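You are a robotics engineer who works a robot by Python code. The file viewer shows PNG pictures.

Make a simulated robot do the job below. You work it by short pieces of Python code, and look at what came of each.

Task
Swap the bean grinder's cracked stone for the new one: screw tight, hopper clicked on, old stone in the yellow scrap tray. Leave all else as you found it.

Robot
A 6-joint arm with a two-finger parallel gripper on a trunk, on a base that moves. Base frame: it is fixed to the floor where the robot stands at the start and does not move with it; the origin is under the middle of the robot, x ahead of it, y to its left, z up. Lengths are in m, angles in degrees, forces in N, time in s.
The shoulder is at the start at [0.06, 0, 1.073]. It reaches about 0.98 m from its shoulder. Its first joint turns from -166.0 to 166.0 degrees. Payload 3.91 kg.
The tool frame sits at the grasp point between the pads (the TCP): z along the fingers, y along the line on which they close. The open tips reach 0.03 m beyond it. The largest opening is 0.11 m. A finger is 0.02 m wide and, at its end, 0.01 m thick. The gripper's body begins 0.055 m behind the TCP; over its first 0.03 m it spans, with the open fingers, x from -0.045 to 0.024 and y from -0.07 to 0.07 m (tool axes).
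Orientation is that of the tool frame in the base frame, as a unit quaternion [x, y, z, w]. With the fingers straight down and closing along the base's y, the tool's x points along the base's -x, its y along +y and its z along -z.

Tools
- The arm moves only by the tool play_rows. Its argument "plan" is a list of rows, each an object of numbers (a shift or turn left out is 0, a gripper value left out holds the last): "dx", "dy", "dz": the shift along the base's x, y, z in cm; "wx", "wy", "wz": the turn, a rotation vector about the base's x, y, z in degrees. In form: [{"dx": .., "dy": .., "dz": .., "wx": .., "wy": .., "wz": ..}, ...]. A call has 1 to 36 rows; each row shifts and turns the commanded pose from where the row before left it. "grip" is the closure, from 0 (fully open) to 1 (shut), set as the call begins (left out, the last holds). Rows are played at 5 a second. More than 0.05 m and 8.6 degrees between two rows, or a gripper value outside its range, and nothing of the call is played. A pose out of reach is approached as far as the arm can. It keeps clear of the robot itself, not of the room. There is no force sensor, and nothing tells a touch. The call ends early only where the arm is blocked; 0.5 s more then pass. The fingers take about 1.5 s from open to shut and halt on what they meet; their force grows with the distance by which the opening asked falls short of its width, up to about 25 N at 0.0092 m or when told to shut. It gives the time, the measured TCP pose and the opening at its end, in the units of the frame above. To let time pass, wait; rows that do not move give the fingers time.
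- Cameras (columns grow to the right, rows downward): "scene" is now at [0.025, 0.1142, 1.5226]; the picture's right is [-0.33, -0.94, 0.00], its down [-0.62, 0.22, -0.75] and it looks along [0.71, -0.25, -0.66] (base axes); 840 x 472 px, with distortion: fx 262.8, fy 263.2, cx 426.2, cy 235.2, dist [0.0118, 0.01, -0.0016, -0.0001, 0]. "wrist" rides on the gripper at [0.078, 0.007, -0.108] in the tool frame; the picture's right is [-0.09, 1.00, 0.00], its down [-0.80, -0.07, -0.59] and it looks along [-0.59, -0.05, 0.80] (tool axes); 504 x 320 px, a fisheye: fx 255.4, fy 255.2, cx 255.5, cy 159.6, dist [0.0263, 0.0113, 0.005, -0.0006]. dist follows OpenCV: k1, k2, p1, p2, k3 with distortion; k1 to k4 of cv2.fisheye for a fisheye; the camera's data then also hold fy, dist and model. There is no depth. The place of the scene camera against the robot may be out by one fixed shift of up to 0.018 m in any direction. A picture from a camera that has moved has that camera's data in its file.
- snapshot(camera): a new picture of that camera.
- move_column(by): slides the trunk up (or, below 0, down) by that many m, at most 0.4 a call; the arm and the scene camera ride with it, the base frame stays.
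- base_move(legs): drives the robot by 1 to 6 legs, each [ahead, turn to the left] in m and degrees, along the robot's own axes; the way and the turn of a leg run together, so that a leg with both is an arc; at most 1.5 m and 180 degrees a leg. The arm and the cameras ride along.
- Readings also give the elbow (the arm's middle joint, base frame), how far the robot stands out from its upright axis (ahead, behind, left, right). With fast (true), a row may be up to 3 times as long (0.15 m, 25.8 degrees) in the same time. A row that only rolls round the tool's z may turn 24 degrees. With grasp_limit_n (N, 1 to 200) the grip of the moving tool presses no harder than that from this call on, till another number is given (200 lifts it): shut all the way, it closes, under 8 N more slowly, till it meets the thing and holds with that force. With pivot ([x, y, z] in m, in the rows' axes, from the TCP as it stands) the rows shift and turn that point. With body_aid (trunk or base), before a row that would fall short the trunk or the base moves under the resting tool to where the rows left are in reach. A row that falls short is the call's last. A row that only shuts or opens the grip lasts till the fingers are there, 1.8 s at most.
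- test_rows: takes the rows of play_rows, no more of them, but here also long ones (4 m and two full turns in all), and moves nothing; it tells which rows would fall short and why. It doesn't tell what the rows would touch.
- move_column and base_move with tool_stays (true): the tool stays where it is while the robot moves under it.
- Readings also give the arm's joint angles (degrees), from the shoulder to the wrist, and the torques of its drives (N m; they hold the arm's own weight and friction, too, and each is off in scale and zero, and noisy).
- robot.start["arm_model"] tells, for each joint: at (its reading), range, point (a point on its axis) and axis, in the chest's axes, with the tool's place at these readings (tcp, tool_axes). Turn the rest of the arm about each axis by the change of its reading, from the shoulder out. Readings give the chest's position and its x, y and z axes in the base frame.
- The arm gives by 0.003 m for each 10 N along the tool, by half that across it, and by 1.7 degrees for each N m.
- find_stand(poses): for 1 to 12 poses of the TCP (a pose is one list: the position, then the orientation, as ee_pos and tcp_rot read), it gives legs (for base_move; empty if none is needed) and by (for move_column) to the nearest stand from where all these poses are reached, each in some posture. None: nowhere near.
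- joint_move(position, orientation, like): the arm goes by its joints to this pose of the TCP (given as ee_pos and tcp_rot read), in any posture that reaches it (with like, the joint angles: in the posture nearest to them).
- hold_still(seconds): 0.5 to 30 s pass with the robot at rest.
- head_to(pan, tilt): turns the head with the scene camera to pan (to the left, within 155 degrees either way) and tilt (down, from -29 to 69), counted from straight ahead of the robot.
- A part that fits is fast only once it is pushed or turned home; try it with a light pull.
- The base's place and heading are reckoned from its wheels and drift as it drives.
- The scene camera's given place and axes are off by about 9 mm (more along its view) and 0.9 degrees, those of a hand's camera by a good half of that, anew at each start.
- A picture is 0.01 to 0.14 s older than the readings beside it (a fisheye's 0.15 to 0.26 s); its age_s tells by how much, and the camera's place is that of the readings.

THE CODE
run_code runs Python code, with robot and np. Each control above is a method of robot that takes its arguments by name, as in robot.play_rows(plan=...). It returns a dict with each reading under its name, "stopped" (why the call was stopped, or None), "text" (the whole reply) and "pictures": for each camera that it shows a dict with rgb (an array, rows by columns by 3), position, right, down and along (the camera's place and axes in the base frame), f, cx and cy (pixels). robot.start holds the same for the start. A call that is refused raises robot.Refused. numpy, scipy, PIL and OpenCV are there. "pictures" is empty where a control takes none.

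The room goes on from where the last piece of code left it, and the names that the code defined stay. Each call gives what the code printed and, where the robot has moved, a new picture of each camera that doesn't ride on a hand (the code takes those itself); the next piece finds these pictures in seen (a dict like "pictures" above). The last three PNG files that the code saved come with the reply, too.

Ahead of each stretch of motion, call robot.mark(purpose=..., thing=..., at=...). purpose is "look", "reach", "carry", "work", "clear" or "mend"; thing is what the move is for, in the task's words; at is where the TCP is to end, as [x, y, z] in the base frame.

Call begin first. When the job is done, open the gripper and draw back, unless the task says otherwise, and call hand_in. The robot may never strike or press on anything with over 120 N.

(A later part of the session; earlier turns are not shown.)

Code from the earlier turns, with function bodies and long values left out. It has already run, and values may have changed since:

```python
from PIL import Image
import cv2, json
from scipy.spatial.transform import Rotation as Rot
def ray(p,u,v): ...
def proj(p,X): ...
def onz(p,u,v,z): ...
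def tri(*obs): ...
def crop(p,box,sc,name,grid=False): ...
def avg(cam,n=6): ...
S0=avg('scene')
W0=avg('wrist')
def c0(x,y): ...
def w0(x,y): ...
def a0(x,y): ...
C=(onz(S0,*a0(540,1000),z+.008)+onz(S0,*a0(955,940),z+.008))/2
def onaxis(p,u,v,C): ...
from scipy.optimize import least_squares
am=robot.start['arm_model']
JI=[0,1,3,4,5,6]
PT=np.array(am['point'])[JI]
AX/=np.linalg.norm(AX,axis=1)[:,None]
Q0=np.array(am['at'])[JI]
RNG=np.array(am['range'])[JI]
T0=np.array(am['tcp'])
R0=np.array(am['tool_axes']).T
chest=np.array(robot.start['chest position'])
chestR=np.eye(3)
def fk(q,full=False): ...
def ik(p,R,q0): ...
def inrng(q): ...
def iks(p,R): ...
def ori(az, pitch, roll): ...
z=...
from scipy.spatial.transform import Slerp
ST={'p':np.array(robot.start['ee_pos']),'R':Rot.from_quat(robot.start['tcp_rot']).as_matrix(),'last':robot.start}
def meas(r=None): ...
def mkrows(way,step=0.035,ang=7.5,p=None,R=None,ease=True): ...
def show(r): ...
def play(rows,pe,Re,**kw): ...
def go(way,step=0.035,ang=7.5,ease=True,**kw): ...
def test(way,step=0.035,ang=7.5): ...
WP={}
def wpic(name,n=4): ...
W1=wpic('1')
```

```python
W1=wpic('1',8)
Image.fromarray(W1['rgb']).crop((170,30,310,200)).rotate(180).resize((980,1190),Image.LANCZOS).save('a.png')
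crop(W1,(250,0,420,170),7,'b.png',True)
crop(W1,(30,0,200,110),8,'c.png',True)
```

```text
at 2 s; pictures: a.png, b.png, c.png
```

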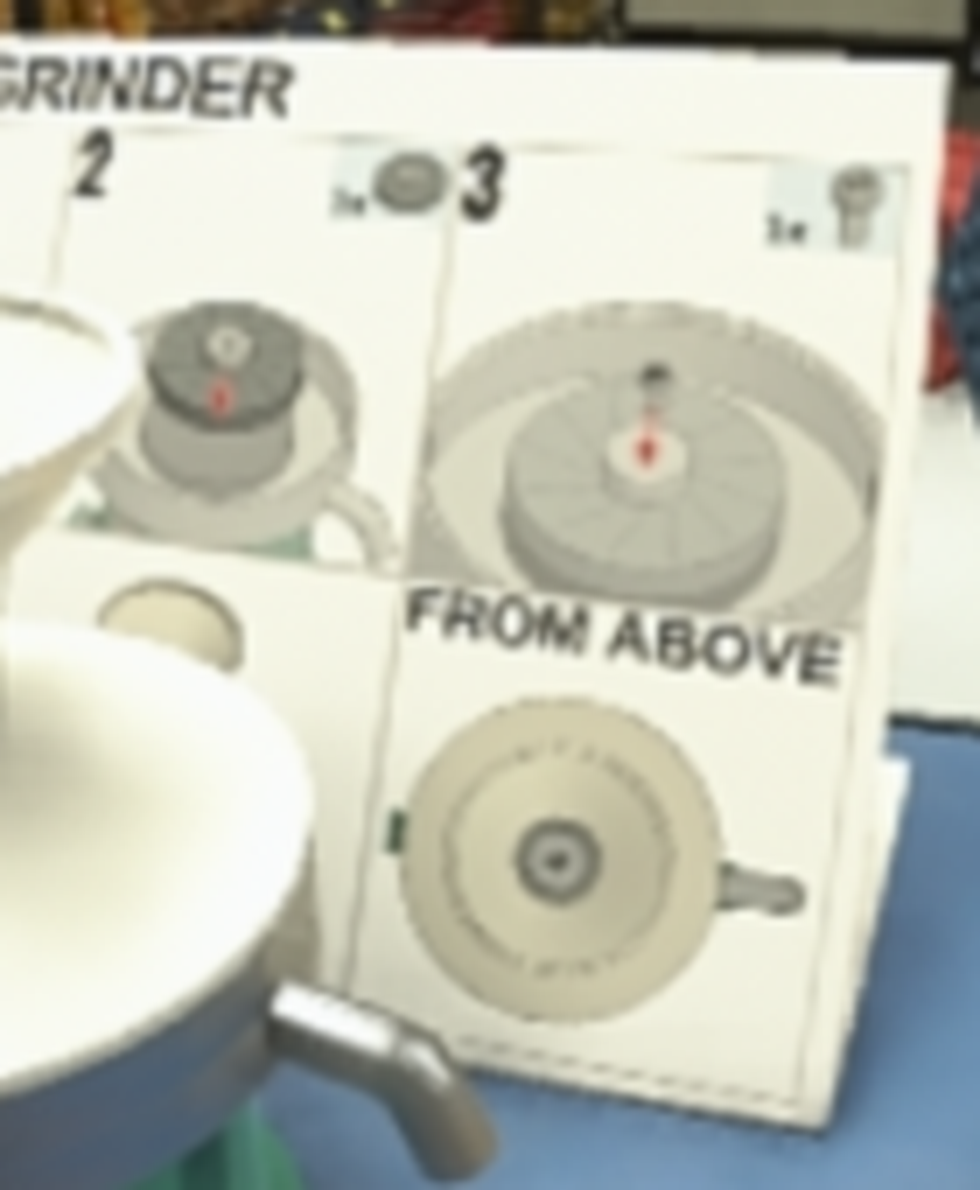

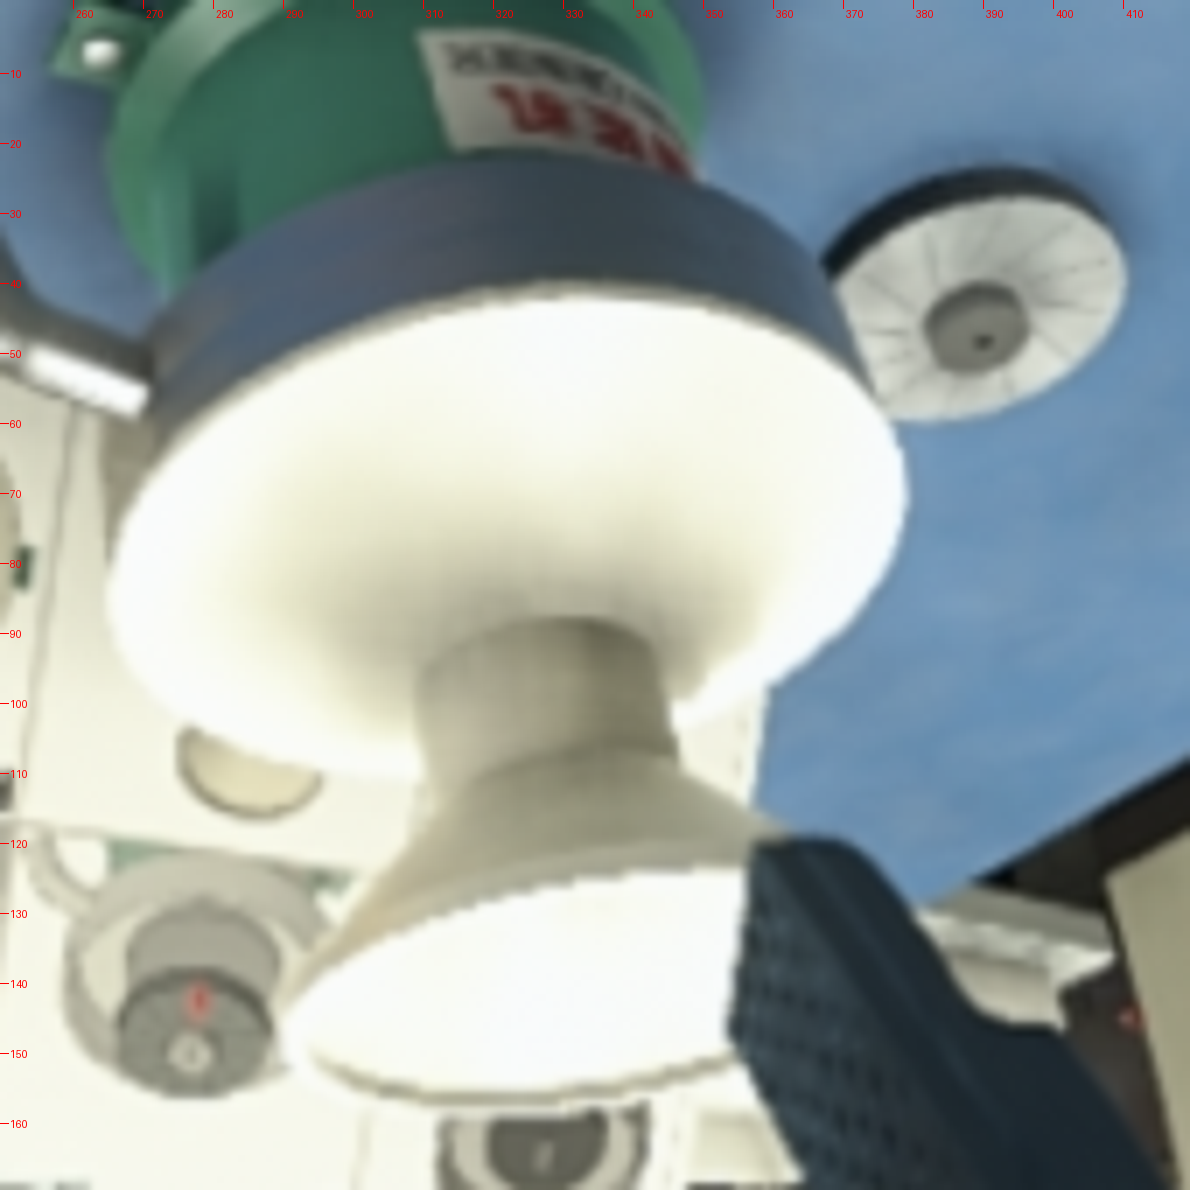

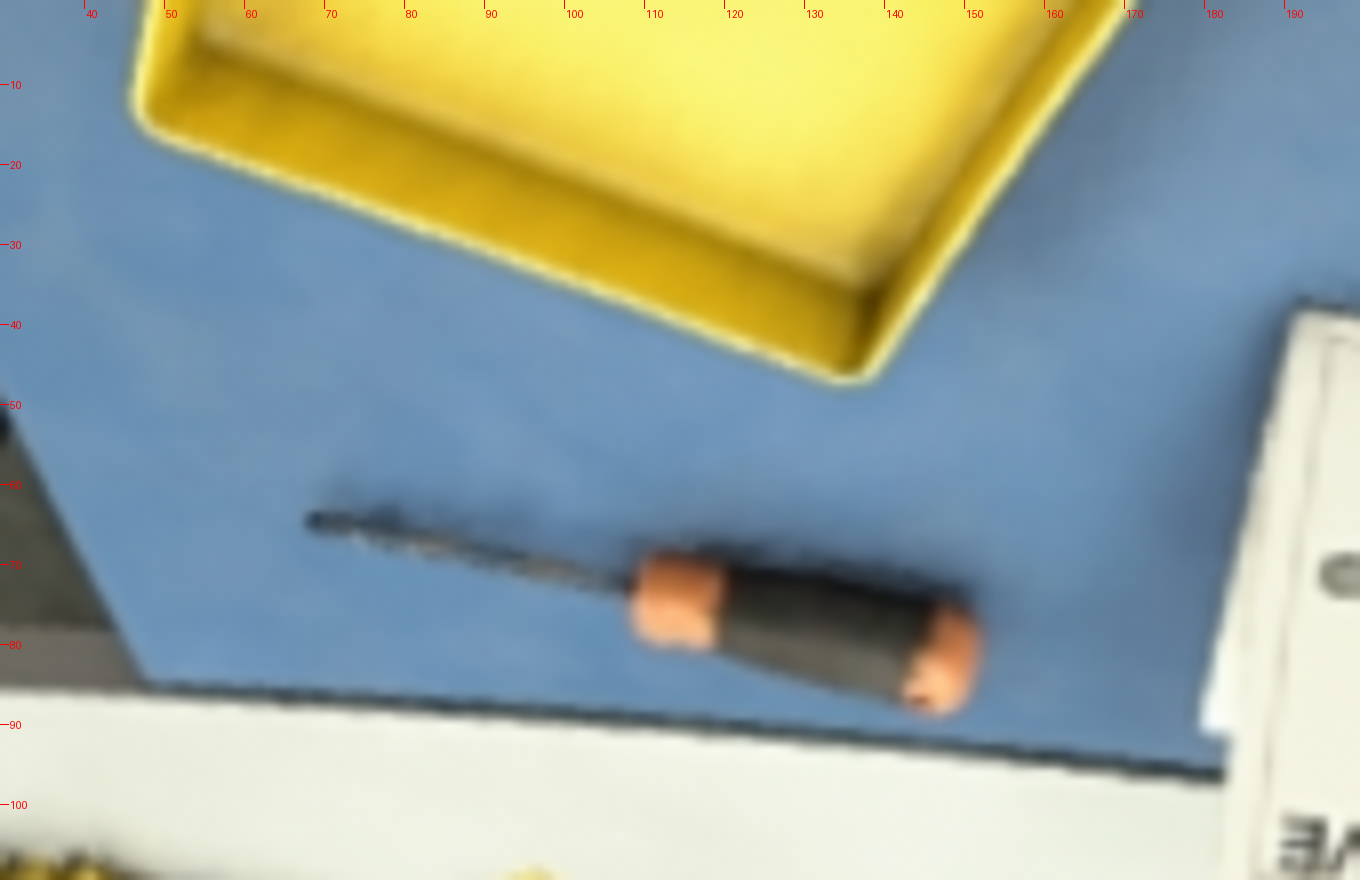

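```python
def px(box,sc): return lambda x,y:(box[0]+(x+.5)/sc-.5,box[1]+(y+.5)/sc-.5)
b0=px((480,190),9); wa=px((240,110),7); w1b=px((250,0),7); w1c=px((30,0),8); w3=px((0,0),3)
PICS={'S0':S0,'W0':W0,'W1':W1}
OBS={ 'block':[('S0',b0(196,852)),('W0',wa(403,190))],
 'footR':[('W0',wa(516,481)),('W1',w1b(98,52))],
 'newhole':[('S0',a0(296,1057)),('W1',w1b(984,341))],
 'dtip':[('S0',b0(523,231)),('W0',w3(508,701)),('W1',w1c(304,520))],
 'cardTL':[('S0',a0(68,132)),('W1',w3(1030,583))],
 'cardTR':[('S0',a0(1058,45)),('W1',w3(523,572))],
 'cardBR':[('W0',wa(177,701)),('W1',w1c(1297,298))],
 'arr3':[('S0',a0(903,345)),('W1',w3(653,407))],
 'arr2':[('S0',a0(599,375)),('W1',w1b(200,1000))],
 'trayFL':[('S0',b0(305,366)),('W0',w3(677,662)),('W1',w1c(858,380))],
 'trayFR':[('S0',b0(716,410)),('W1',w1c(137,122))],
 'trayNL':[('S0',b0(320,596)),('W0',w3(745,548))],
 'dneck':[('S0',b0(333,231)),('W1',w1c(632,590))],
 'spout':[('W0',wa(437,668)),('W1',w3(733,103)),('S0',a0(1078,782))],
}
CAL={'S':np.zeros(6),'W':np.zeros(6)}
def corr(p,c=None):
    if c is None: c=CAL['W' if p['model']=='fisheye' else 'S']
    R=np.stack([p['right'],p['down'],p['along']],1); U,_,V=np.linalg.svd(R); R=U@V
    q=dict(p); q['position']=np.array(p['position'])+R@c[:3]; R=R@Rot.from_rotvec(c[3:]).as_matrix()
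    q['right'],q['down'],q['along']=R.T; return q
def circ(c,r,n=360,ax=None):
    t=np.linspace(0,2*np.pi,n+1); return np.array(c)+r*np.stack([np.cos(t),np.sin(t),0*t],1)
def dcurve(uv,pts):
    pts=np.array(pts,float);A=uv[:-1];D=uv[1:]-A
    t=np.clip(((pts[:,None]-A)*D).sum(2)/((D*D).sum(1)+1e-12),0,1)
    E=pts[:,None]-(A+t[...,None]*D); d=np.linalg.norm(E,axis=2); i=d.argmin(1); k=np.arange(len(pts))
    return d[k,i]*np.sign(D[i,0]*E[k,i,1]-D[i,1]*E[k,i,0])
CIR={'lid':[('S0',[a0(*x) for x in [(538,715),(565,790),(650,855),(790,884),(920,860),(995,795),(1022,720),(1000,650),(570,635)]]),
            ('W0',[wa(*x) for x in [(588,835),(620,765),(700,690),(800,630),(900,595),(950,585)]]),
            ('W1',[w1b(*x) for x in [(106,600),(140,490),(250,390),(420,315),(600,291),(750,315),(860,390),(908,490),(880,590),(800,665),(150,700),(340,772)]])],
     'funnel':[('S0',[a0(*x) for x in [(613,480),(660,415),(790,381),(920,412),(988,495),(940,575),(810,606),(680,572)]]),
            ('W1',[w1b(*x) for x in [(280,1030),(340,1085),(480,1107),(620,1097),(720,1072),(380,940),(520,888),(700,866)]])],
     'neckbot':[('S0',[a0(*x) for x in [(712,660),(740,686),(785,696),(830,685),(853,660)]]),('W1',[w1b(*x) for x in [(417,690),(470,640),(560,615),(630,628),(660,665)]])],
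     'necktop':[('W1',[w1b(*x) for x in [(440,800),(500,765),(590,745),(670,755)]])],
     'bowlbot':[('S0',[a0(*x) for x in [(570,870),(660,932),(780,955),(900,935),(970,880)]]),('W1',[w1b(*x) for x in [(180,300),(300,215),(450,155),(560,145),(690,178),(800,245)]]),('W0',[wa(*x) for x in [(600,660),(700,575),(800,525),(900,490)]])],
}
def bundle(verbose=True):
    names=list(OBS); cn=list(CIR)
    X0=[tri(*[(corr(PICS[k]),*uv) for k,uv in OBS[n]])[0] for n in names]
    x0=np.r_[CAL['S'],CAL['W'],np.ravel(X0),GC,np.ravel([CP[c] for c in cn])]
    def f(x,det=False):
        P={k:corr(p,x[:6] if k[0]=='S' else x[6:12]) for k,p in PICS.items()}
        res=[x[:3]/.012,x[3:6]/np.radians(.7),x[6:9]/.0035,x[9:12]/np.radians(.4)];lab=[]
        for i,n in enumerate(names):
            for k,uv in OBS[n]:
                e=proj(P[k],x[12+3*i:15+3*i])[0]-uv; res.append(e/.6); lab.append((n,k,e.round(1)))
        o=12+3*len(names); g=x[o:o+2]
        for i,c in enumerate(cn):
            z,r=x[o+2+2*i:o+4+2*i]
            for k,pts in CIR[c]:
                e=dcurve(proj(P[k],circ([*g,z],r,120)),pts); res.append(e/.8); lab.append((c,k,e.round(1)))
        if 'necktop' in cn: res.append([(x[o+3+2*cn.index('necktop')]-x[o+3+2*cn.index('neckbot')])/.0003])
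        for fn in EXTRA: res.append(fn(x[6:12]))
        return lab if det else np.concatenate(res)
    r=least_squares(f,x0,x_scale=.01,loss='soft_l1')
    x=r.x; sd=np.sqrt(np.diag(np.linalg.inv(r.jac.T@r.jac)))
    CAL['S'],CAL['W']=x[:6],x[6:12]
    print('S',x[:3],np.degrees(x[3:6]),'W',x[6:9],np.degrees(x[9:12]),'sdW',sd[6:9],np.degrees(sd[9:12]))
    for i,n in enumerate(names): PTS[n]=x[12+3*i:15+3*i]; print(n,PTS[n],sd[12+3*i:15+3*i])
    o=12+3*len(names); GC[:]=x[o:o+2]; print('GC',GC,sd[o:o+2])
    for i,c in enumerate(cn): CP[c]=x[o+2+2*i:o+4+2*i]; print(c,CP[c],sd[o+2+2*i:o+4+2*i])
    if verbose:
        for l in f(x,True):
            if np.abs(l[2]).max()>1: print(l)
EXTRA=[];PTS={};GC=np.array([.58,-.18]);CP={'lid':[.97,.08],'funnel':[1.07,.055],'neckbot':[1.0,.022],'necktop':[1.03,.022],'bowlbot':[.93,.08]}
bundle()
```

```text
S [-0.0033 -0.0102  0.0044] [ 0.2426 -0.5585 -0.2267] W [-0.0003 -0.0011 -0.0002] [ 0.2971 -0.5108  0.3073] sdW [0.0034 0.0033 0.0019] [0.3047 0.3472 0.1775]
block [ 0.4856 -0.3036  0.8257] [0.0052 0.0042 0.0096]
footR [ 0.6172 -0.2621  0.8024] [0.0137 0.006  0.0185]
newhole [0.6144 0.0041 0.8385] [0.0058 0.0073 0.0085]
dtip [ 0.7797 -0.6669  0.8186] [0.0156 0.0122 0.015 ]
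cardTL [0.8946 0.0067 1.0807] [0.0107 0.0077 0.0055]
cardTR [ 0.8419 -0.4034  1.0776] [0.0109 0.0051 0.0055]
cardBR [ 0.7028 -0.3828  0.8107] [0.0352 0.0051 0.0348]
arr3 [ 0.7941 -0.3202  0.9773] [0.0099 0.0047 0.0069]
arr2 [ 0.8138 -0.1893  0.9788] [0.0096 0.0053 0.0067]
trayFL [ 0.6967 -0.4815  0.8472] [0.0099 0.0062 0.0109]
trayFR [ 0.603  -0.6234  0.8557] [0.0152 0.0164 0.0198]
trayNL [ 0.5758 -0.4106  0.845 ] [0.0069 0.005  0.0101]
dneck [ 0.797  -0.5658  0.8335] [0.015  0.0094 0.0133]
spout [ 0.5933 -0.3043  0.9058] [0.0061 0.0041 0.0079]
GC [ 0.6114 -0.1826] [0.0053 0.0046]
lid [0.9619 0.0878] [0.0063 0.0017]
funnel [1.0605 0.0616] [0.0048 0.0013]
neckbot [0.9894 0.0259] [0.0059 0.0009]
necktop [1.0178 0.0259] [0.0054 0.001 ]
bowlbot [0.9225 0.0845] [0.0073 0.0026]
('lid', 'W1', array([-0.1,  0.1, -0. ,  0.3,  0.4,  0.1, -1.5, -1. ,  0.2,  0.1,  0.9,
        0.5]))
('bowlbot', 'W1', array([-0.5, -0.4,  1.3,  1.6,  0.1, -0. ]))
('bowlbot', 'W0', array([ 0.3, -1.1, -1.4,  0. ]))
at 2 s; pictures: none, as the robot has not moved
```

```python
def qnow(): return np.array(ST['last']['joint angles'])[JI]
def trace(way,step=0.035,ang=7.5,every=4,q=None,p=None,R=None):
    rows,pe,Re=mkrows(way,step,ang,p=p,R=R); q=qnow() if q is None else q
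    p=(ST['p'] if p is None else np.array(p)).copy();R=ST['R'] if R is None else R
    for i,r in enumerate(rows):
        p=p+np.array([r['dx'],r['dy'],r['dz']])/100;R=Rot.from_rotvec(np.radians([r['wx'],r['wy'],r['wz']])).as_matrix()@R
        q,e=ik(p,R,q)
        if i%every==0 or i==len(rows)-1 or not inrng(q) or e>1e-3: print(i,p.round(3),q.round(0),inrng(q),round(e,4),'cam',(p+R@[.078,0,-.108]).round(3))
    return q
RH=ori(22,11,180)
neck=np.array([*GC,1.004])
pre=neck-RH[:,2]*0.14
way=[([0.46,-0.285,1.09],ori(20,32,90)),(pre,RH)]
trace(way); test(way)
RP=ori(48,11,180)
print(iks([.645,.205,.865],RP))
```

```text
0 [ 0.46  -0.328  1.138] [ 52.  13. 107.  43.  56. -91.] True 0.0 cam [ 0.338 -0.364  1.178]
4 [ 0.46  -0.314  1.122] [ 54.  14. 110.  52.  58. -72.] True 0.0 cam [ 0.332 -0.322  1.157]
8 [ 0.46  -0.299  1.106] [ 55.  15. 116.  64.  59. -55.] True 0.0 cam [ 0.335 -0.279  1.148]
12 [ 0.46  -0.285  1.09 ] [ 55.  15. 123.  77.  58. -40.] True 0.0 cam [ 0.347 -0.243  1.147]
16 [ 0.468 -0.269  1.071] [ 55.  20. 124.  81.  64. -19.] True 0.0 cam [ 0.367 -0.241  1.154]
20 [ 0.475 -0.252  1.052] [ 54.  24. 126.  89.  69.   0.] True 0.0 cam [ 0.385 -0.251  1.15 ]
24 [ 0.483 -0.236  1.033] [ 53.  29. 130.  99.  74.  18.] True 0.0 cam [ 0.398 -0.266  1.131]
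25 [ 0.484 -0.234  1.031] [ 52.  29. 131. 101.  74.  20.] True 0.0 cam [ 0.399 -0.268  1.128]
26 every row is in reach
[([-7.0, 56.0, 114.0, 137.0, 72.0, 7.0], True), ([-7.0, 56.0, 114.0, -43.0, -72.0, -173.0], False)]
at 2 s; pictures: scene
```

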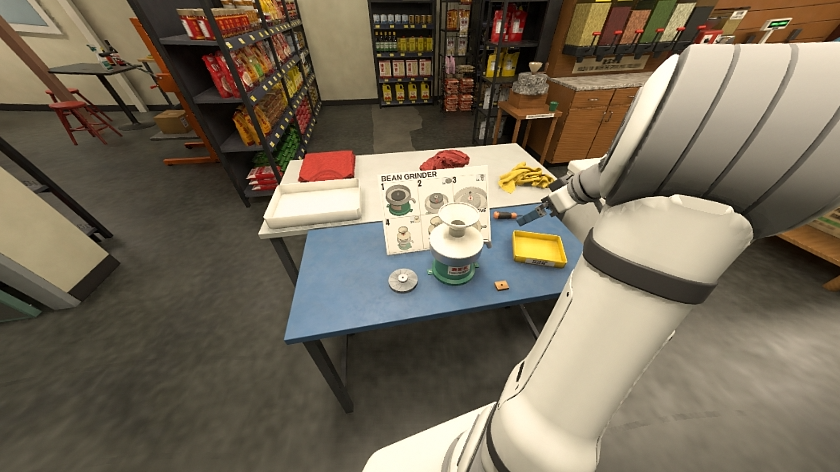

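```python
robot.mark(purpose='reach',thing='hopper',at=neck.round(3).tolist())
go([way[0]],ang=8.3); W2=wpic('2')
go([way[1]],ang=8.3); W3=wpic('3')
def overlay(p,curves=(),pts=(),box=(0,0,504,320),sc=3,name='a.png',raw=False):
    from PIL import ImageDraw
    crop(p,box,sc,name,True); im=Image.open(name); d=ImageDraw.Draw(im); q=p if raw else corr(p)
    T=lambda uv:[((u-box[0]+.5)*sc,(v-box[1]+.5)*sc) for u,v in uv]
    for c in curves:
        for (x,y) in T(proj(q,c)): d.ellipse([x-1,y-1,x+1,y+1],fill=(255,0,255))
    for c in pts:
        (x,y),=T(proj(q,c)); d.line([x-6,y,x+6,y],fill=(0,255,0)); d.line([x,y-6,x,y+6],fill=(0,255,0))
    im.save(name)
hc=lambda:[circ([*GC,z],r,60) for z,r in CP.values()]
overlay(W2,hc(),PTS.values(),name='a.png'); overlay(W3,hc(),PTS.values(),name='b.png')
```

```text
t 4.7 stop None pos [ 0.4608 -0.2854  1.0892] err mm [ 0.8 -0.4 -0.8] rot err [ 0.27  0.1  -0.2 ] gap 0.1102 
   q [55.5, 15.4, 0.0, 122.6, 76.4, 57.5, -39.5] tau [-0.75, -14.33, -0.18, -8.16, 0.68, 0.75, -0.32]
t 7.6 stop None pos [ 0.483  -0.2344  1.0308] err mm [-1.  -0.4  0.1] rot err [-0.12  0.05 -0.12] gap 0.1102 
   q [52.6, 29.1, 0.0, 130.8, 100.8, 74.4, 20.0] tau [-2.0, -16.41, 0.25, -5.58, 0.48, 0.95, -0.27]
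at 8 s; pictures: scene, w_3_raw.png, a.png, b.png
```

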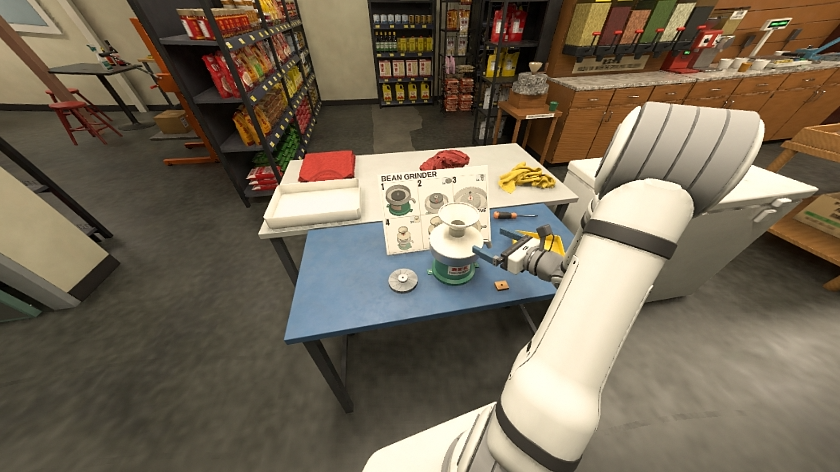

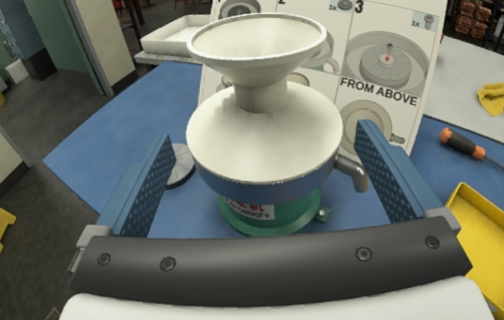

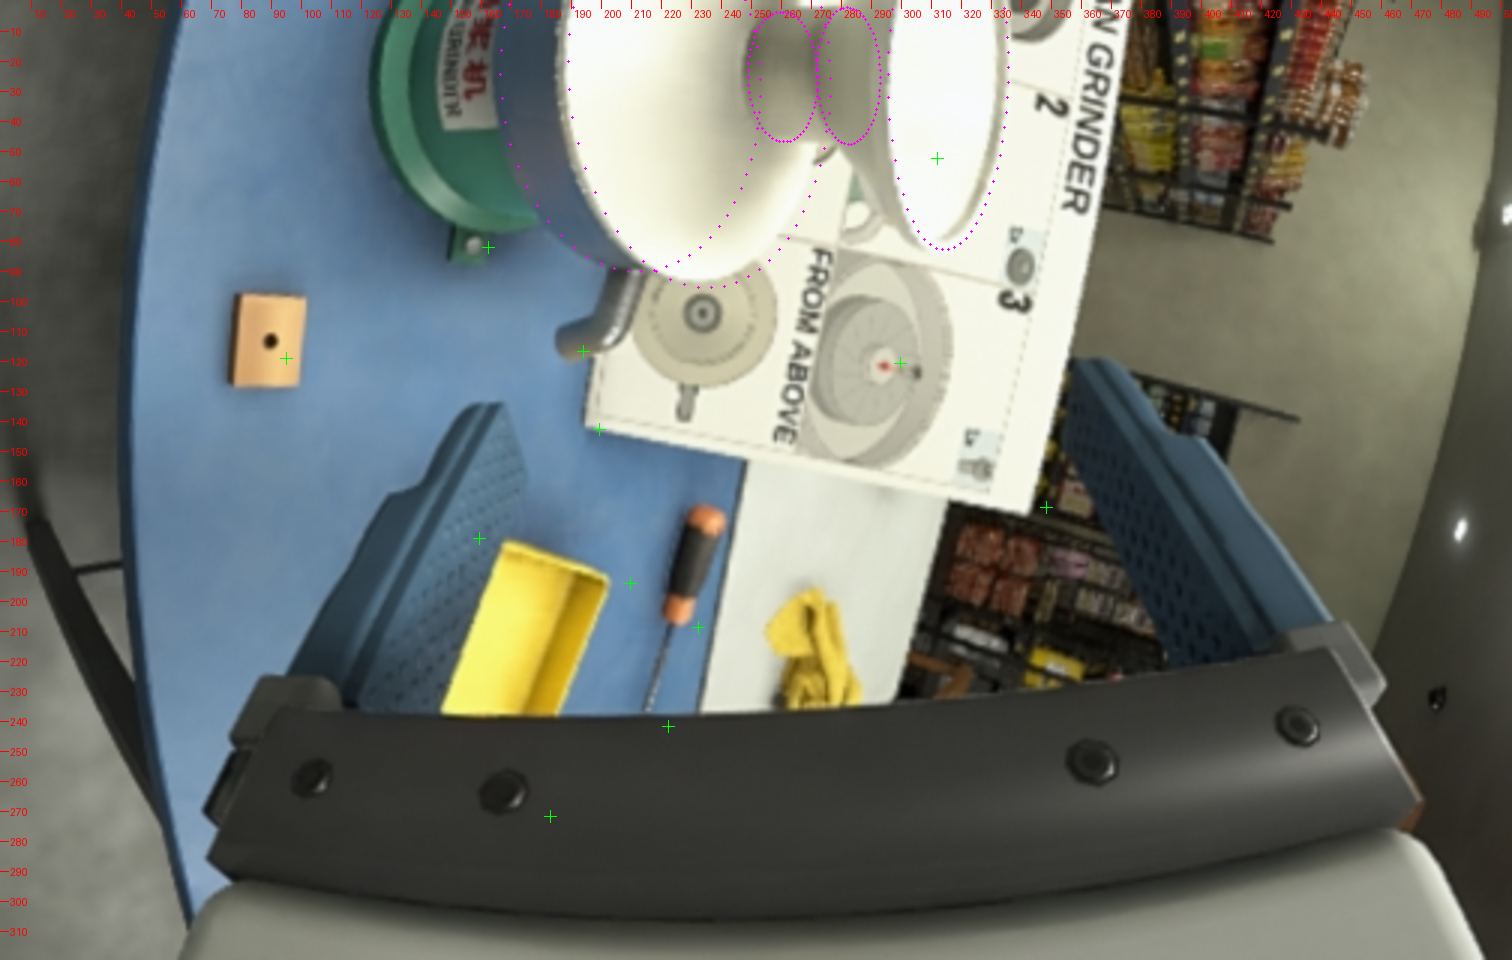

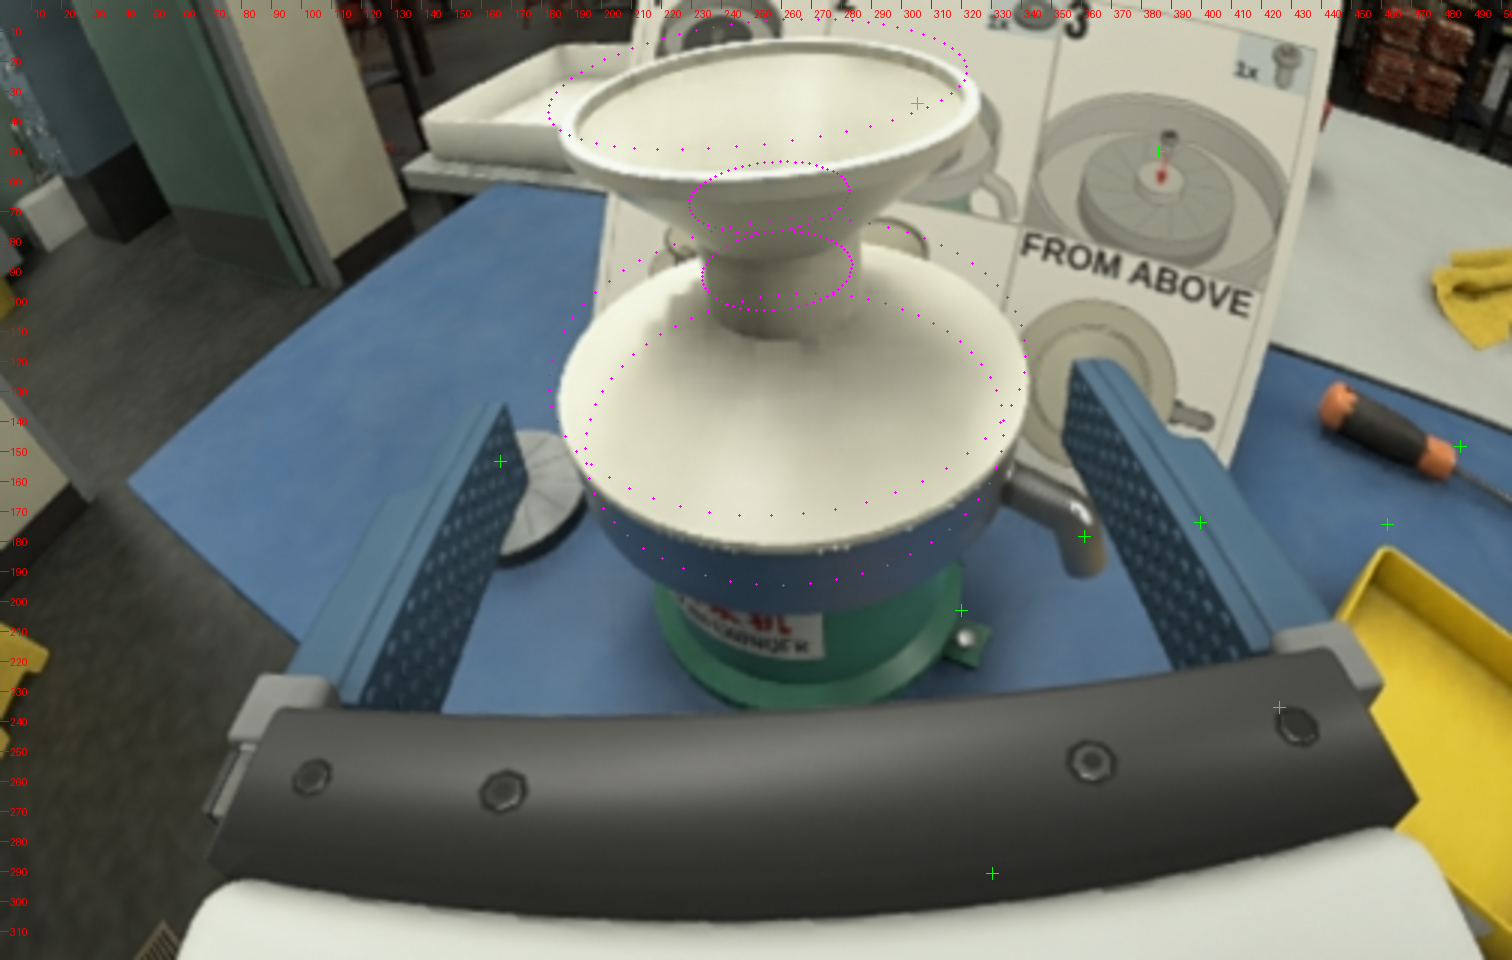

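```python
PICS['W2']=W2;PICS['W3']=W3
def add(n,k,uv): OBS.setdefault(n,[]); OBS[n]=[o for o in OBS[n] if o[0]!=k]+[(k,uv)]
for n,uv in dict(block=(270,341),footR=(474,245),cardTR=(1031,514),cardBR=(584,426),arr3=(884,366),trayFL=(609,579),dneck=(675,624),p6=(702,313)).items(): add(n,'W2',w3(*uv))
for n,uv in dict(footR=(966,638),arr3=(1161,176),trayFL=(1385,546),dneck=(1453,467),tabFL=(127,482)).items(): add(n,'W3',w3(*uv))
add('p6','W1',w3(690,230)); add('tabFL','W1',w3(1502,178)); add('tabFL','S0',(284.5,339.3))
add('scr3','W1',w3(649,438)); add('scr3','W2',w3(916,372)); add('scr3','W3',w3(1169,135))
OBS.pop('spout')
CIR['lid']+=[('W3',[w3(*x) for x in [(558,400),(590,470),(680,530),(780,551),(900,531),(990,470),(1029,380),(1000,310),(930,262),(650,283),(590,330)]]),('W2',[w3(*x) for x in [(560,60),(572,150),(620,235),(700,281),(760,262)]])]
CIR['funnel']+=[('W3',[w3(*x) for x in [(559,135),(600,85),(700,50),(810,39),(920,55),(981,95),(940,139),(850,167),(730,181),(620,171)]]),('W2',[w3(*x) for x in [(1005,60),(995,170),(940,250),(888,120),(888,30)]])]
CIR['neckbot']+=[('W3',[w3(*x) for x in [(704,300),(730,328),(775,340),(830,332),(860,305)]]),('W2',[w3(*x) for x in [(742,70),(752,115)]])]
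CIR['necktop']+=[('W3',[w3(*x) for x in [(730,255),(780,261),(830,252)]])]
CIR['bowlbot']+=[('W3',[w3(*x) for x in [(620,550),(700,598),(790,614),(880,600),(960,555)]]),('W2',[w3(*x) for x in [(493,60),(505,150),(555,228)]])]
bundle()
overlay(W2,hc(),PTS.values(),name='a.png'); overlay(W3,hc(),PTS.values(),name='b.png')
```

```text
S [-0.0118 -0.01   -0.0059] [-0.1035 -0.6293 -0.1317] W [-0.0063 -0.0055  0.0051] [0.5811 0.1545 0.2743] sdW [0.0007 0.0009 0.001 ] [0.1433 0.0992 0.1357]
block [ 0.4893 -0.2986  0.8065] [0.0042 0.0042 0.0087]
footR [ 0.6205 -0.2611  0.7869] [0.0072 0.0024 0.0095]
newhole [0.6219 0.0143 0.8218] [0.0032 0.0036 0.0039]
dtip [ 0.7837 -0.6653  0.8089] [0.0128 0.0087 0.0117]
cardTL [0.9072 0.0169 1.0707] [0.0062 0.0036 0.0026]
cardTR [ 0.8501 -0.4036  1.0676] [0.008  0.0023 0.0025]
cardBR [ 0.7204 -0.383   0.7835] [0.0054 0.0013 0.0057]
arr3 [ 0.8038 -0.3197  0.9642] [0.0061 0.0011 0.0028]
arr2 [ 0.826  -0.1843  0.9664] [0.0055 0.002  0.0029]
trayFL [ 0.7043 -0.4835  0.8296] [0.0064 0.0029 0.007 ]
trayFR [ 0.6102 -0.6258  0.8459] [0.0137 0.0137 0.0169]
trayNL [ 0.5813 -0.4112  0.8275] [0.0047 0.0018 0.0059]
dneck [ 0.8031 -0.5666  0.818 ] [0.0101 0.0055 0.0086]
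p6 [ 0.7606 -0.2994  0.849 ] [0.0062 0.001  0.0053]
tabFL [0.5276 0.3967 0.7992] [0.0025 0.0076 0.0044]
scr3 [ 0.8094 -0.321   0.9855] [0.007  0.001  0.0027]
GC [ 0.6207 -0.1783] [0.0023 0.0012]
lid [0.9477 0.0901] [0.0018 0.0009]
funnel [1.0514 0.0636] [0.001  0.0008]
neckbot [0.9778 0.0278] [0.0019 0.001 ]
necktop [1.0072 0.0278] [0.0016 0.001 ]
bowlbot [0.9098 0.0892] [0.0028 0.0017]
('block', 'W0', array([ 1.7, -0.2]))
('block', 'W2', array([0.3, 2.8]))
('footR', 'W1', array([ 0.3, -2.1]))
('footR', 'W2', array([0.1, 1.8]))
('footR', 'W3', array([-1.2, -1.4]))
('dtip', 'W0', array([0.2, 2. ]))
('dtip', 'W1', array([-0.3, -1.3]))
('cardTR', 'W2', array([ 2. , -1.1]))
('cardBR', 'W1', array([ 0.1, -1.7]))
('arr3', 'W1', array([-0.5, -1.1]))
('arr3', 'W2', array([1.7, 0.1]))
('trayFL', 'W1', array([ 0.3, -3. ]))
('trayFL', 'W2', array([2.7, 2. ]))
('trayFL', 'W3', array([-2.3, -0. ]))
('dneck', 'W1', array([-0.1, -2.4]))
('dneck', 'W2', array([3.5, 1.7]))
('dneck', 'W3', array([-1.3, -0.2]))
('p6', 'W1', array([-0. , -1.3]))
('scr3', 'W2', array([2.2, 0.5]))
('lid', 'W1', array([ 0.2, -0. , -0.4, -0.4, -0.4, -0.6, -1.9, -0.7,  0.7,  0.6,  1.4,
        0.8]))
('lid', 'W3', array([ 0.6, -1.8, -0.3,  2.1,  2.4,  0.3, -0.3,  0. ,  0.2, -0.6, -0.1]))
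('lid', 'W2', array([ 0.1, -0.1, -2.5, -2.6,  0.1]))
('funnel', 'W1', array([ 0.2, -1.4, -0.9, -0.6, -0.9,  0.3,  0.8,  0.3]))
('neckbot', 'W1', array([-0.5, -0.2,  0.2, -0.4, -1.1]))
('neckbot', 'W3', array([ 1.4, -0. ,  0.7,  1.3,  0.1]))
('neckbot', 'W2', array([-0.1, -1.1]))
('bowlbot', 'W1', array([-1.1, -0.9,  0.8,  1. , -0.7, -1.3]))
('bowlbot', 'W2', array([-0.3, -0.7, -3.3]))
at 8 s; pictures: a.png, b.png
```

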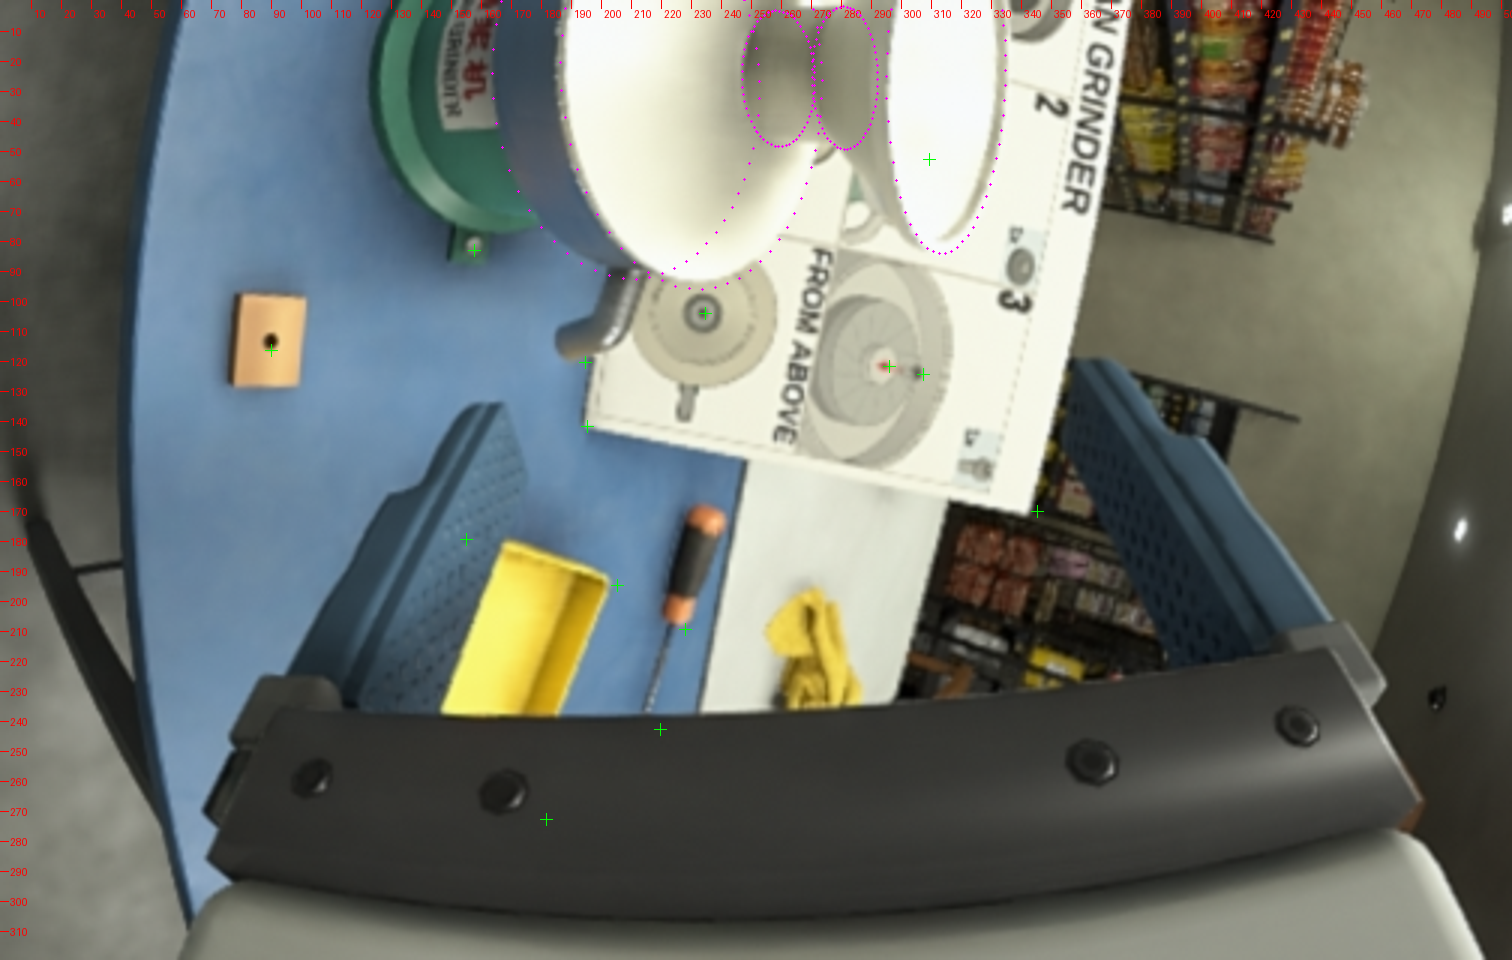

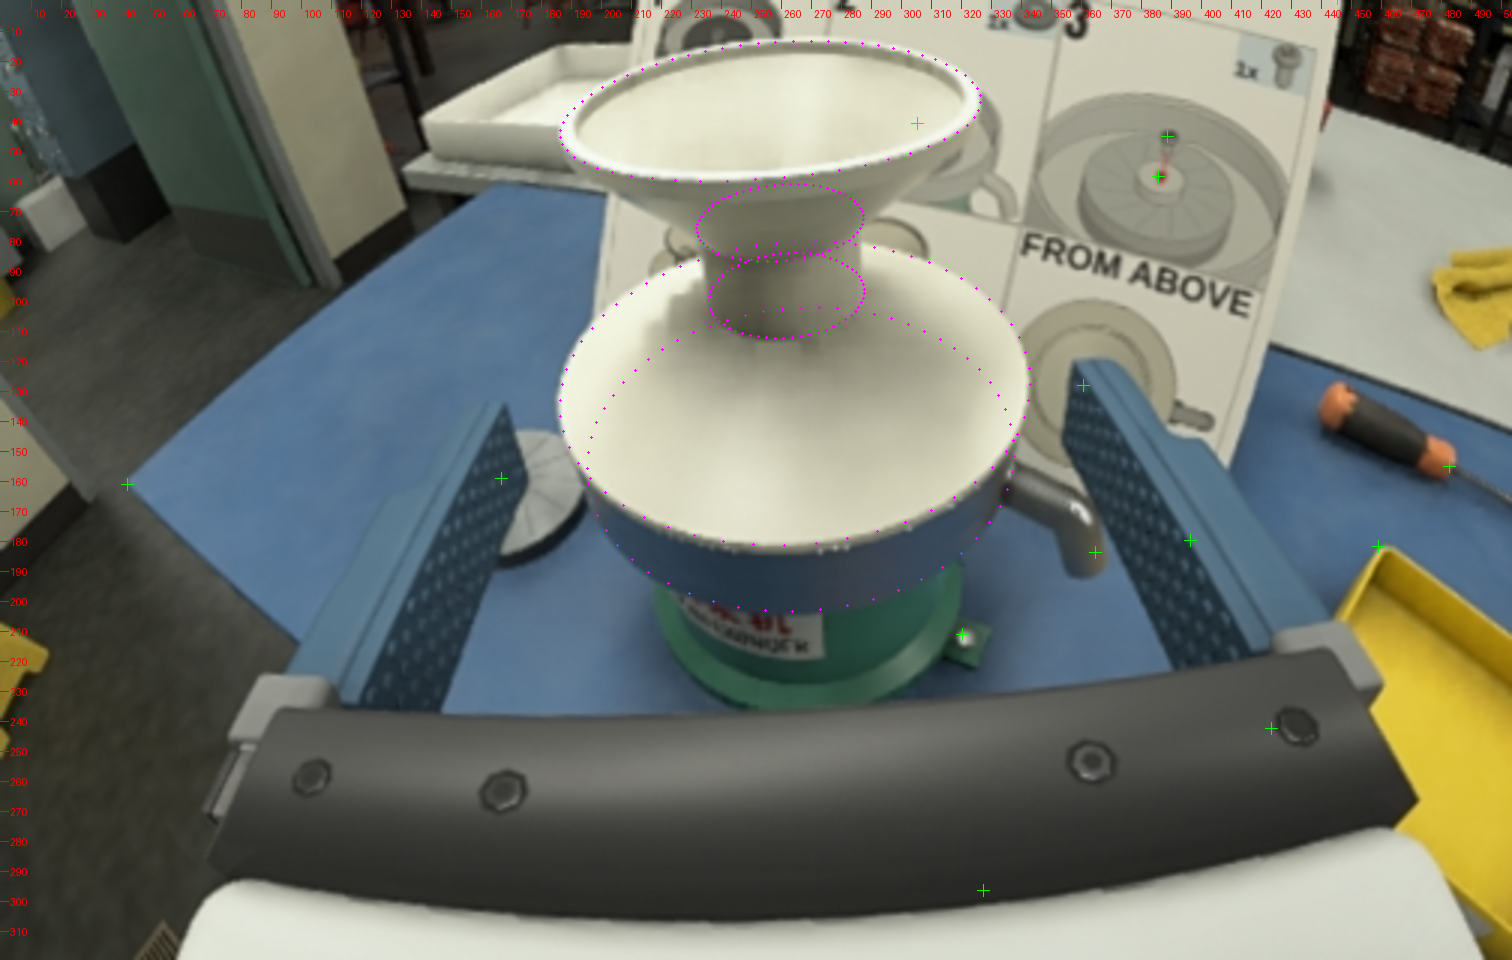

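```python
for k in ['W0','W1','W2','W3']:
    p=PICS[k]; R=p['R']; print(k,R.T@(p['position']-p['tcp']),R.T@p['right'],R.T@p['along'])
r=robot.snapshot(camera='wrist'); print(r.keys(), r['pictures']['wrist']['position'],W3['position'])
r=robot.snapshot(camera='scene');print(r['pictures']['scene']['position'],S0['position'],r['pictures']['scene']['along'],S0['along'])
print(ST['last']['text'])
print(fk(qnow()),meas())
# finger tips as the raw and corrected camera see them
def toolcam(c=None,p=None):
    p=p or W3; q=corr(p,c); o=dict(q); R=p['R']
    o['position']=R.T@(q['position']-p['tcp'])
    for k in('right','down','along'): o[k]=R.T@q[k]
    return o
F=[[.01,-.055,.03],[-.01,-.055,.03],[.01,.055,.03],[-.01,.055,.03]]
print(proj(toolcam(np.zeros(6)),F),proj(toolcam(),F))
crop(W3,(110,120,200,240),10,'a.png',True);crop(W3,(340,105,440,230),10,'b.png',True)
```

```text
W0 [ 0.0779  0.0082 -0.108 ] [-0.0889  0.996  -0.0006] [-0.5917 -0.0524  0.8045]
W1 [ 0.0774  0.0075 -0.1075] [-0.0901  0.9959  0.0014] [-0.5916 -0.0546  0.8045]
W2 [ 0.0789  0.007  -0.1096] [-0.0881  0.9961  0.001 ] [-0.5924 -0.0531  0.8039]
W3 [ 0.0773  0.0072 -0.1077] [-0.0894  0.996   0.0007] [-0.5912 -0.0536  0.8047]
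dict_keys(['stopped', 'text', 'taken', 'pictures']) [ 0.4014 -0.2748  1.1274] [ 0.4014 -0.2748  1.1274]
[0.0251 0.1141 1.5226] [0.025  0.1142 1.5226] [ 0.7119 -0.2509 -0.656 ] [ 0.7119 -0.2509 -0.6559]
clock: 7.6
ee_pos: [0.483, -0.2344, 1.0308]
tcp_rot: [0.758, 0.147, 0.624, -0.12]
finger_gap: 0.1102
joint angles: [52.6, 29.1, 0.0, 130.8, 100.8, 74.4, 20.0]
joint torques: [-2.0, -16.41, 0.25, -5.58, 0.48, 0.95, -0.27]
elbow: [0.1972, -0.1812, 1.4037]
joints allow a turn about the tool's z of: [150.0, -190.0]
trunk travel left (down, up): [-0.498, 0.112]
robot x, y, heading: [-0.0022, 0.0005, -0.2]
stands out: [0.537, 0.26, 0.263, 0.372]
chest position: [0.0, -0.0003, 1.0724]
chest axes: [[1.0, 0.0001, -0.0001], [-0.0001, 1.0, 0.0001], [0.0001, -0.0001, 1.0]]
head pan, tilt: [-19.4, 41.0]
(array([ 0.4836, -0.2351,  1.0302]), array([[ 0.176 ,  0.3738,  0.9107],
       [ 0.073 , -0.9275,  0.3666],
       [ 0.9817,  0.0019, -0.1906]])) (array([ 0.483 , -0.2344,  1.0308]), array([[ 0.178 ,  0.3726,  0.9108],
       [ 0.0731, -0.928 ,  0.3654],
       [ 0.9813,  0.0015, -0.1924]]))
[[166.8367 122.6184]
 [174.7741 148.7289]
 [343.6148 108.4833]
 [340.8767 136.3161]] [[172.7614 132.9684]
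 [180.8653 159.6482]
 [355.6727 118.3216]
 [352.0546 146.3824]]
at 8 s; pictures: a.png, b.png
```

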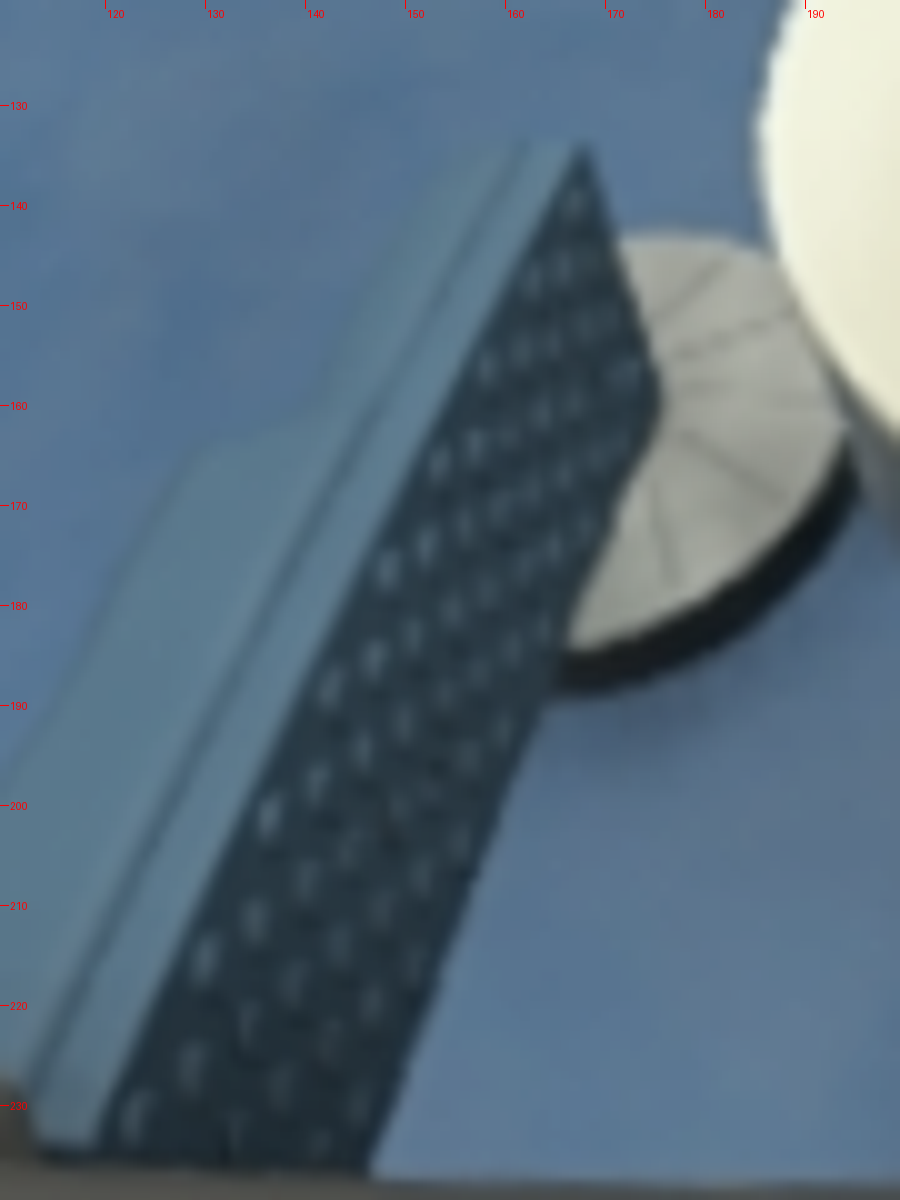

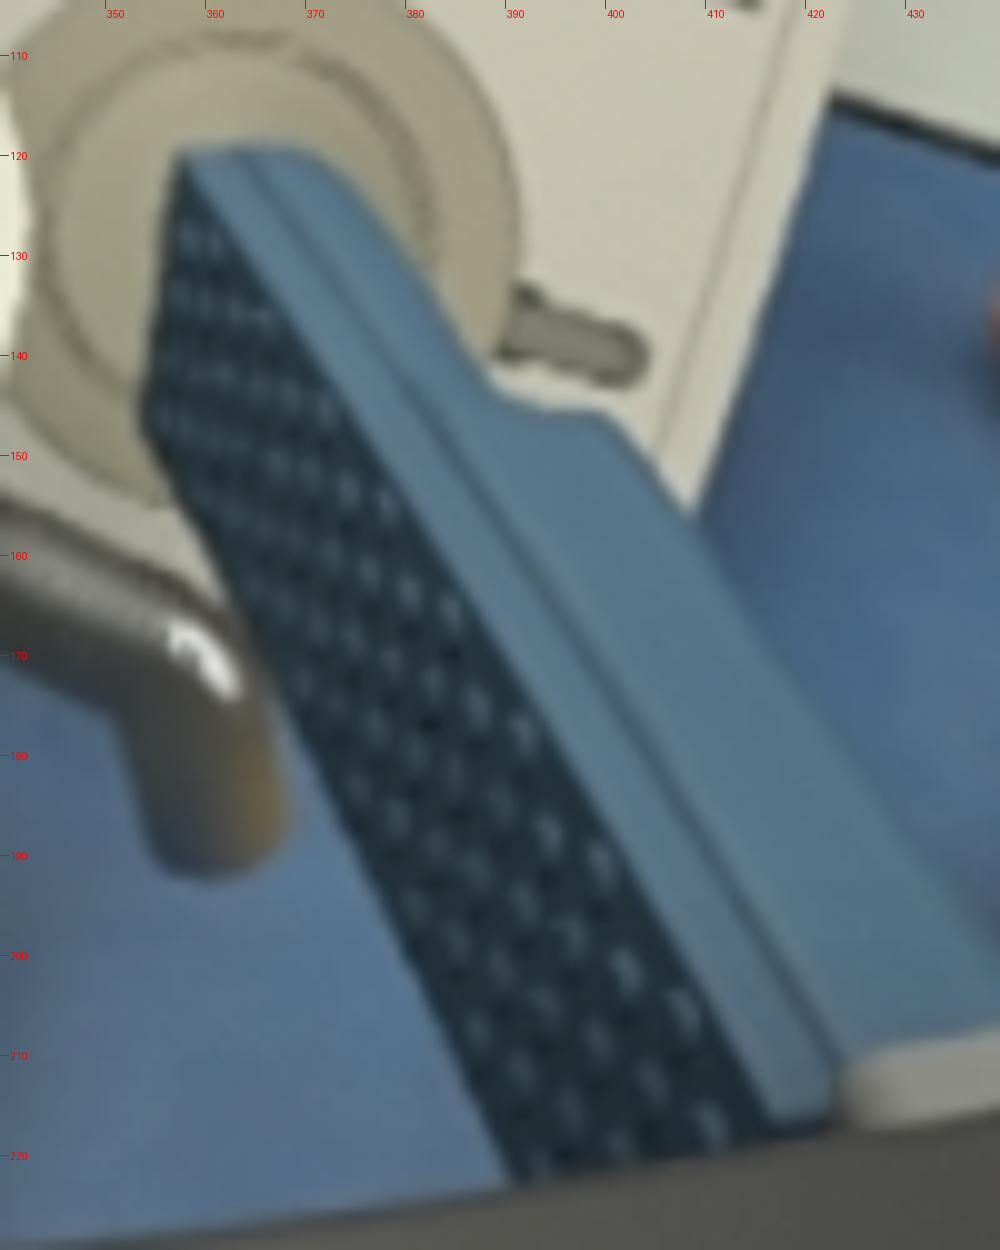

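```python
def warp_plane(p,O,ex,ey,W,H,res):
    xs,ys=np.meshgrid(np.arange(W)*res,np.arange(H)*res)
    X=O+xs.reshape(-1,1)*ex+ys.reshape(-1,1)*ey
    uv=proj(p,X).reshape(H,W,2).astype(np.float32)
    return cv2.remap(p['rgb'],uv[...,0],uv[...,1],cv2.INTER_CUBIC),uv
O=PTS['cardTL'].copy();ex=PTS['cardTR']-O;ex/=np.linalg.norm(ex);ey=PTS['cardBR']-PTS['cardTR'];ey-=ex*(ex@ey);ey/=np.linalg.norm(ey)
Oc=O-.01*ex-.01*ey
CW={k:warp_plane(corr(PICS[k]),Oc,ex,ey,560,420,.0008) for k in ['W1','W2','W3','S0']}
Image.fromarray(np.vstack([np.hstack([CW['W1'][0],CW['W2'][0]]),np.hstack([CW['W3'][0],CW['S0'][0]])])).save('a.png')
```

```text
at 8 s; pictures: a.png
```

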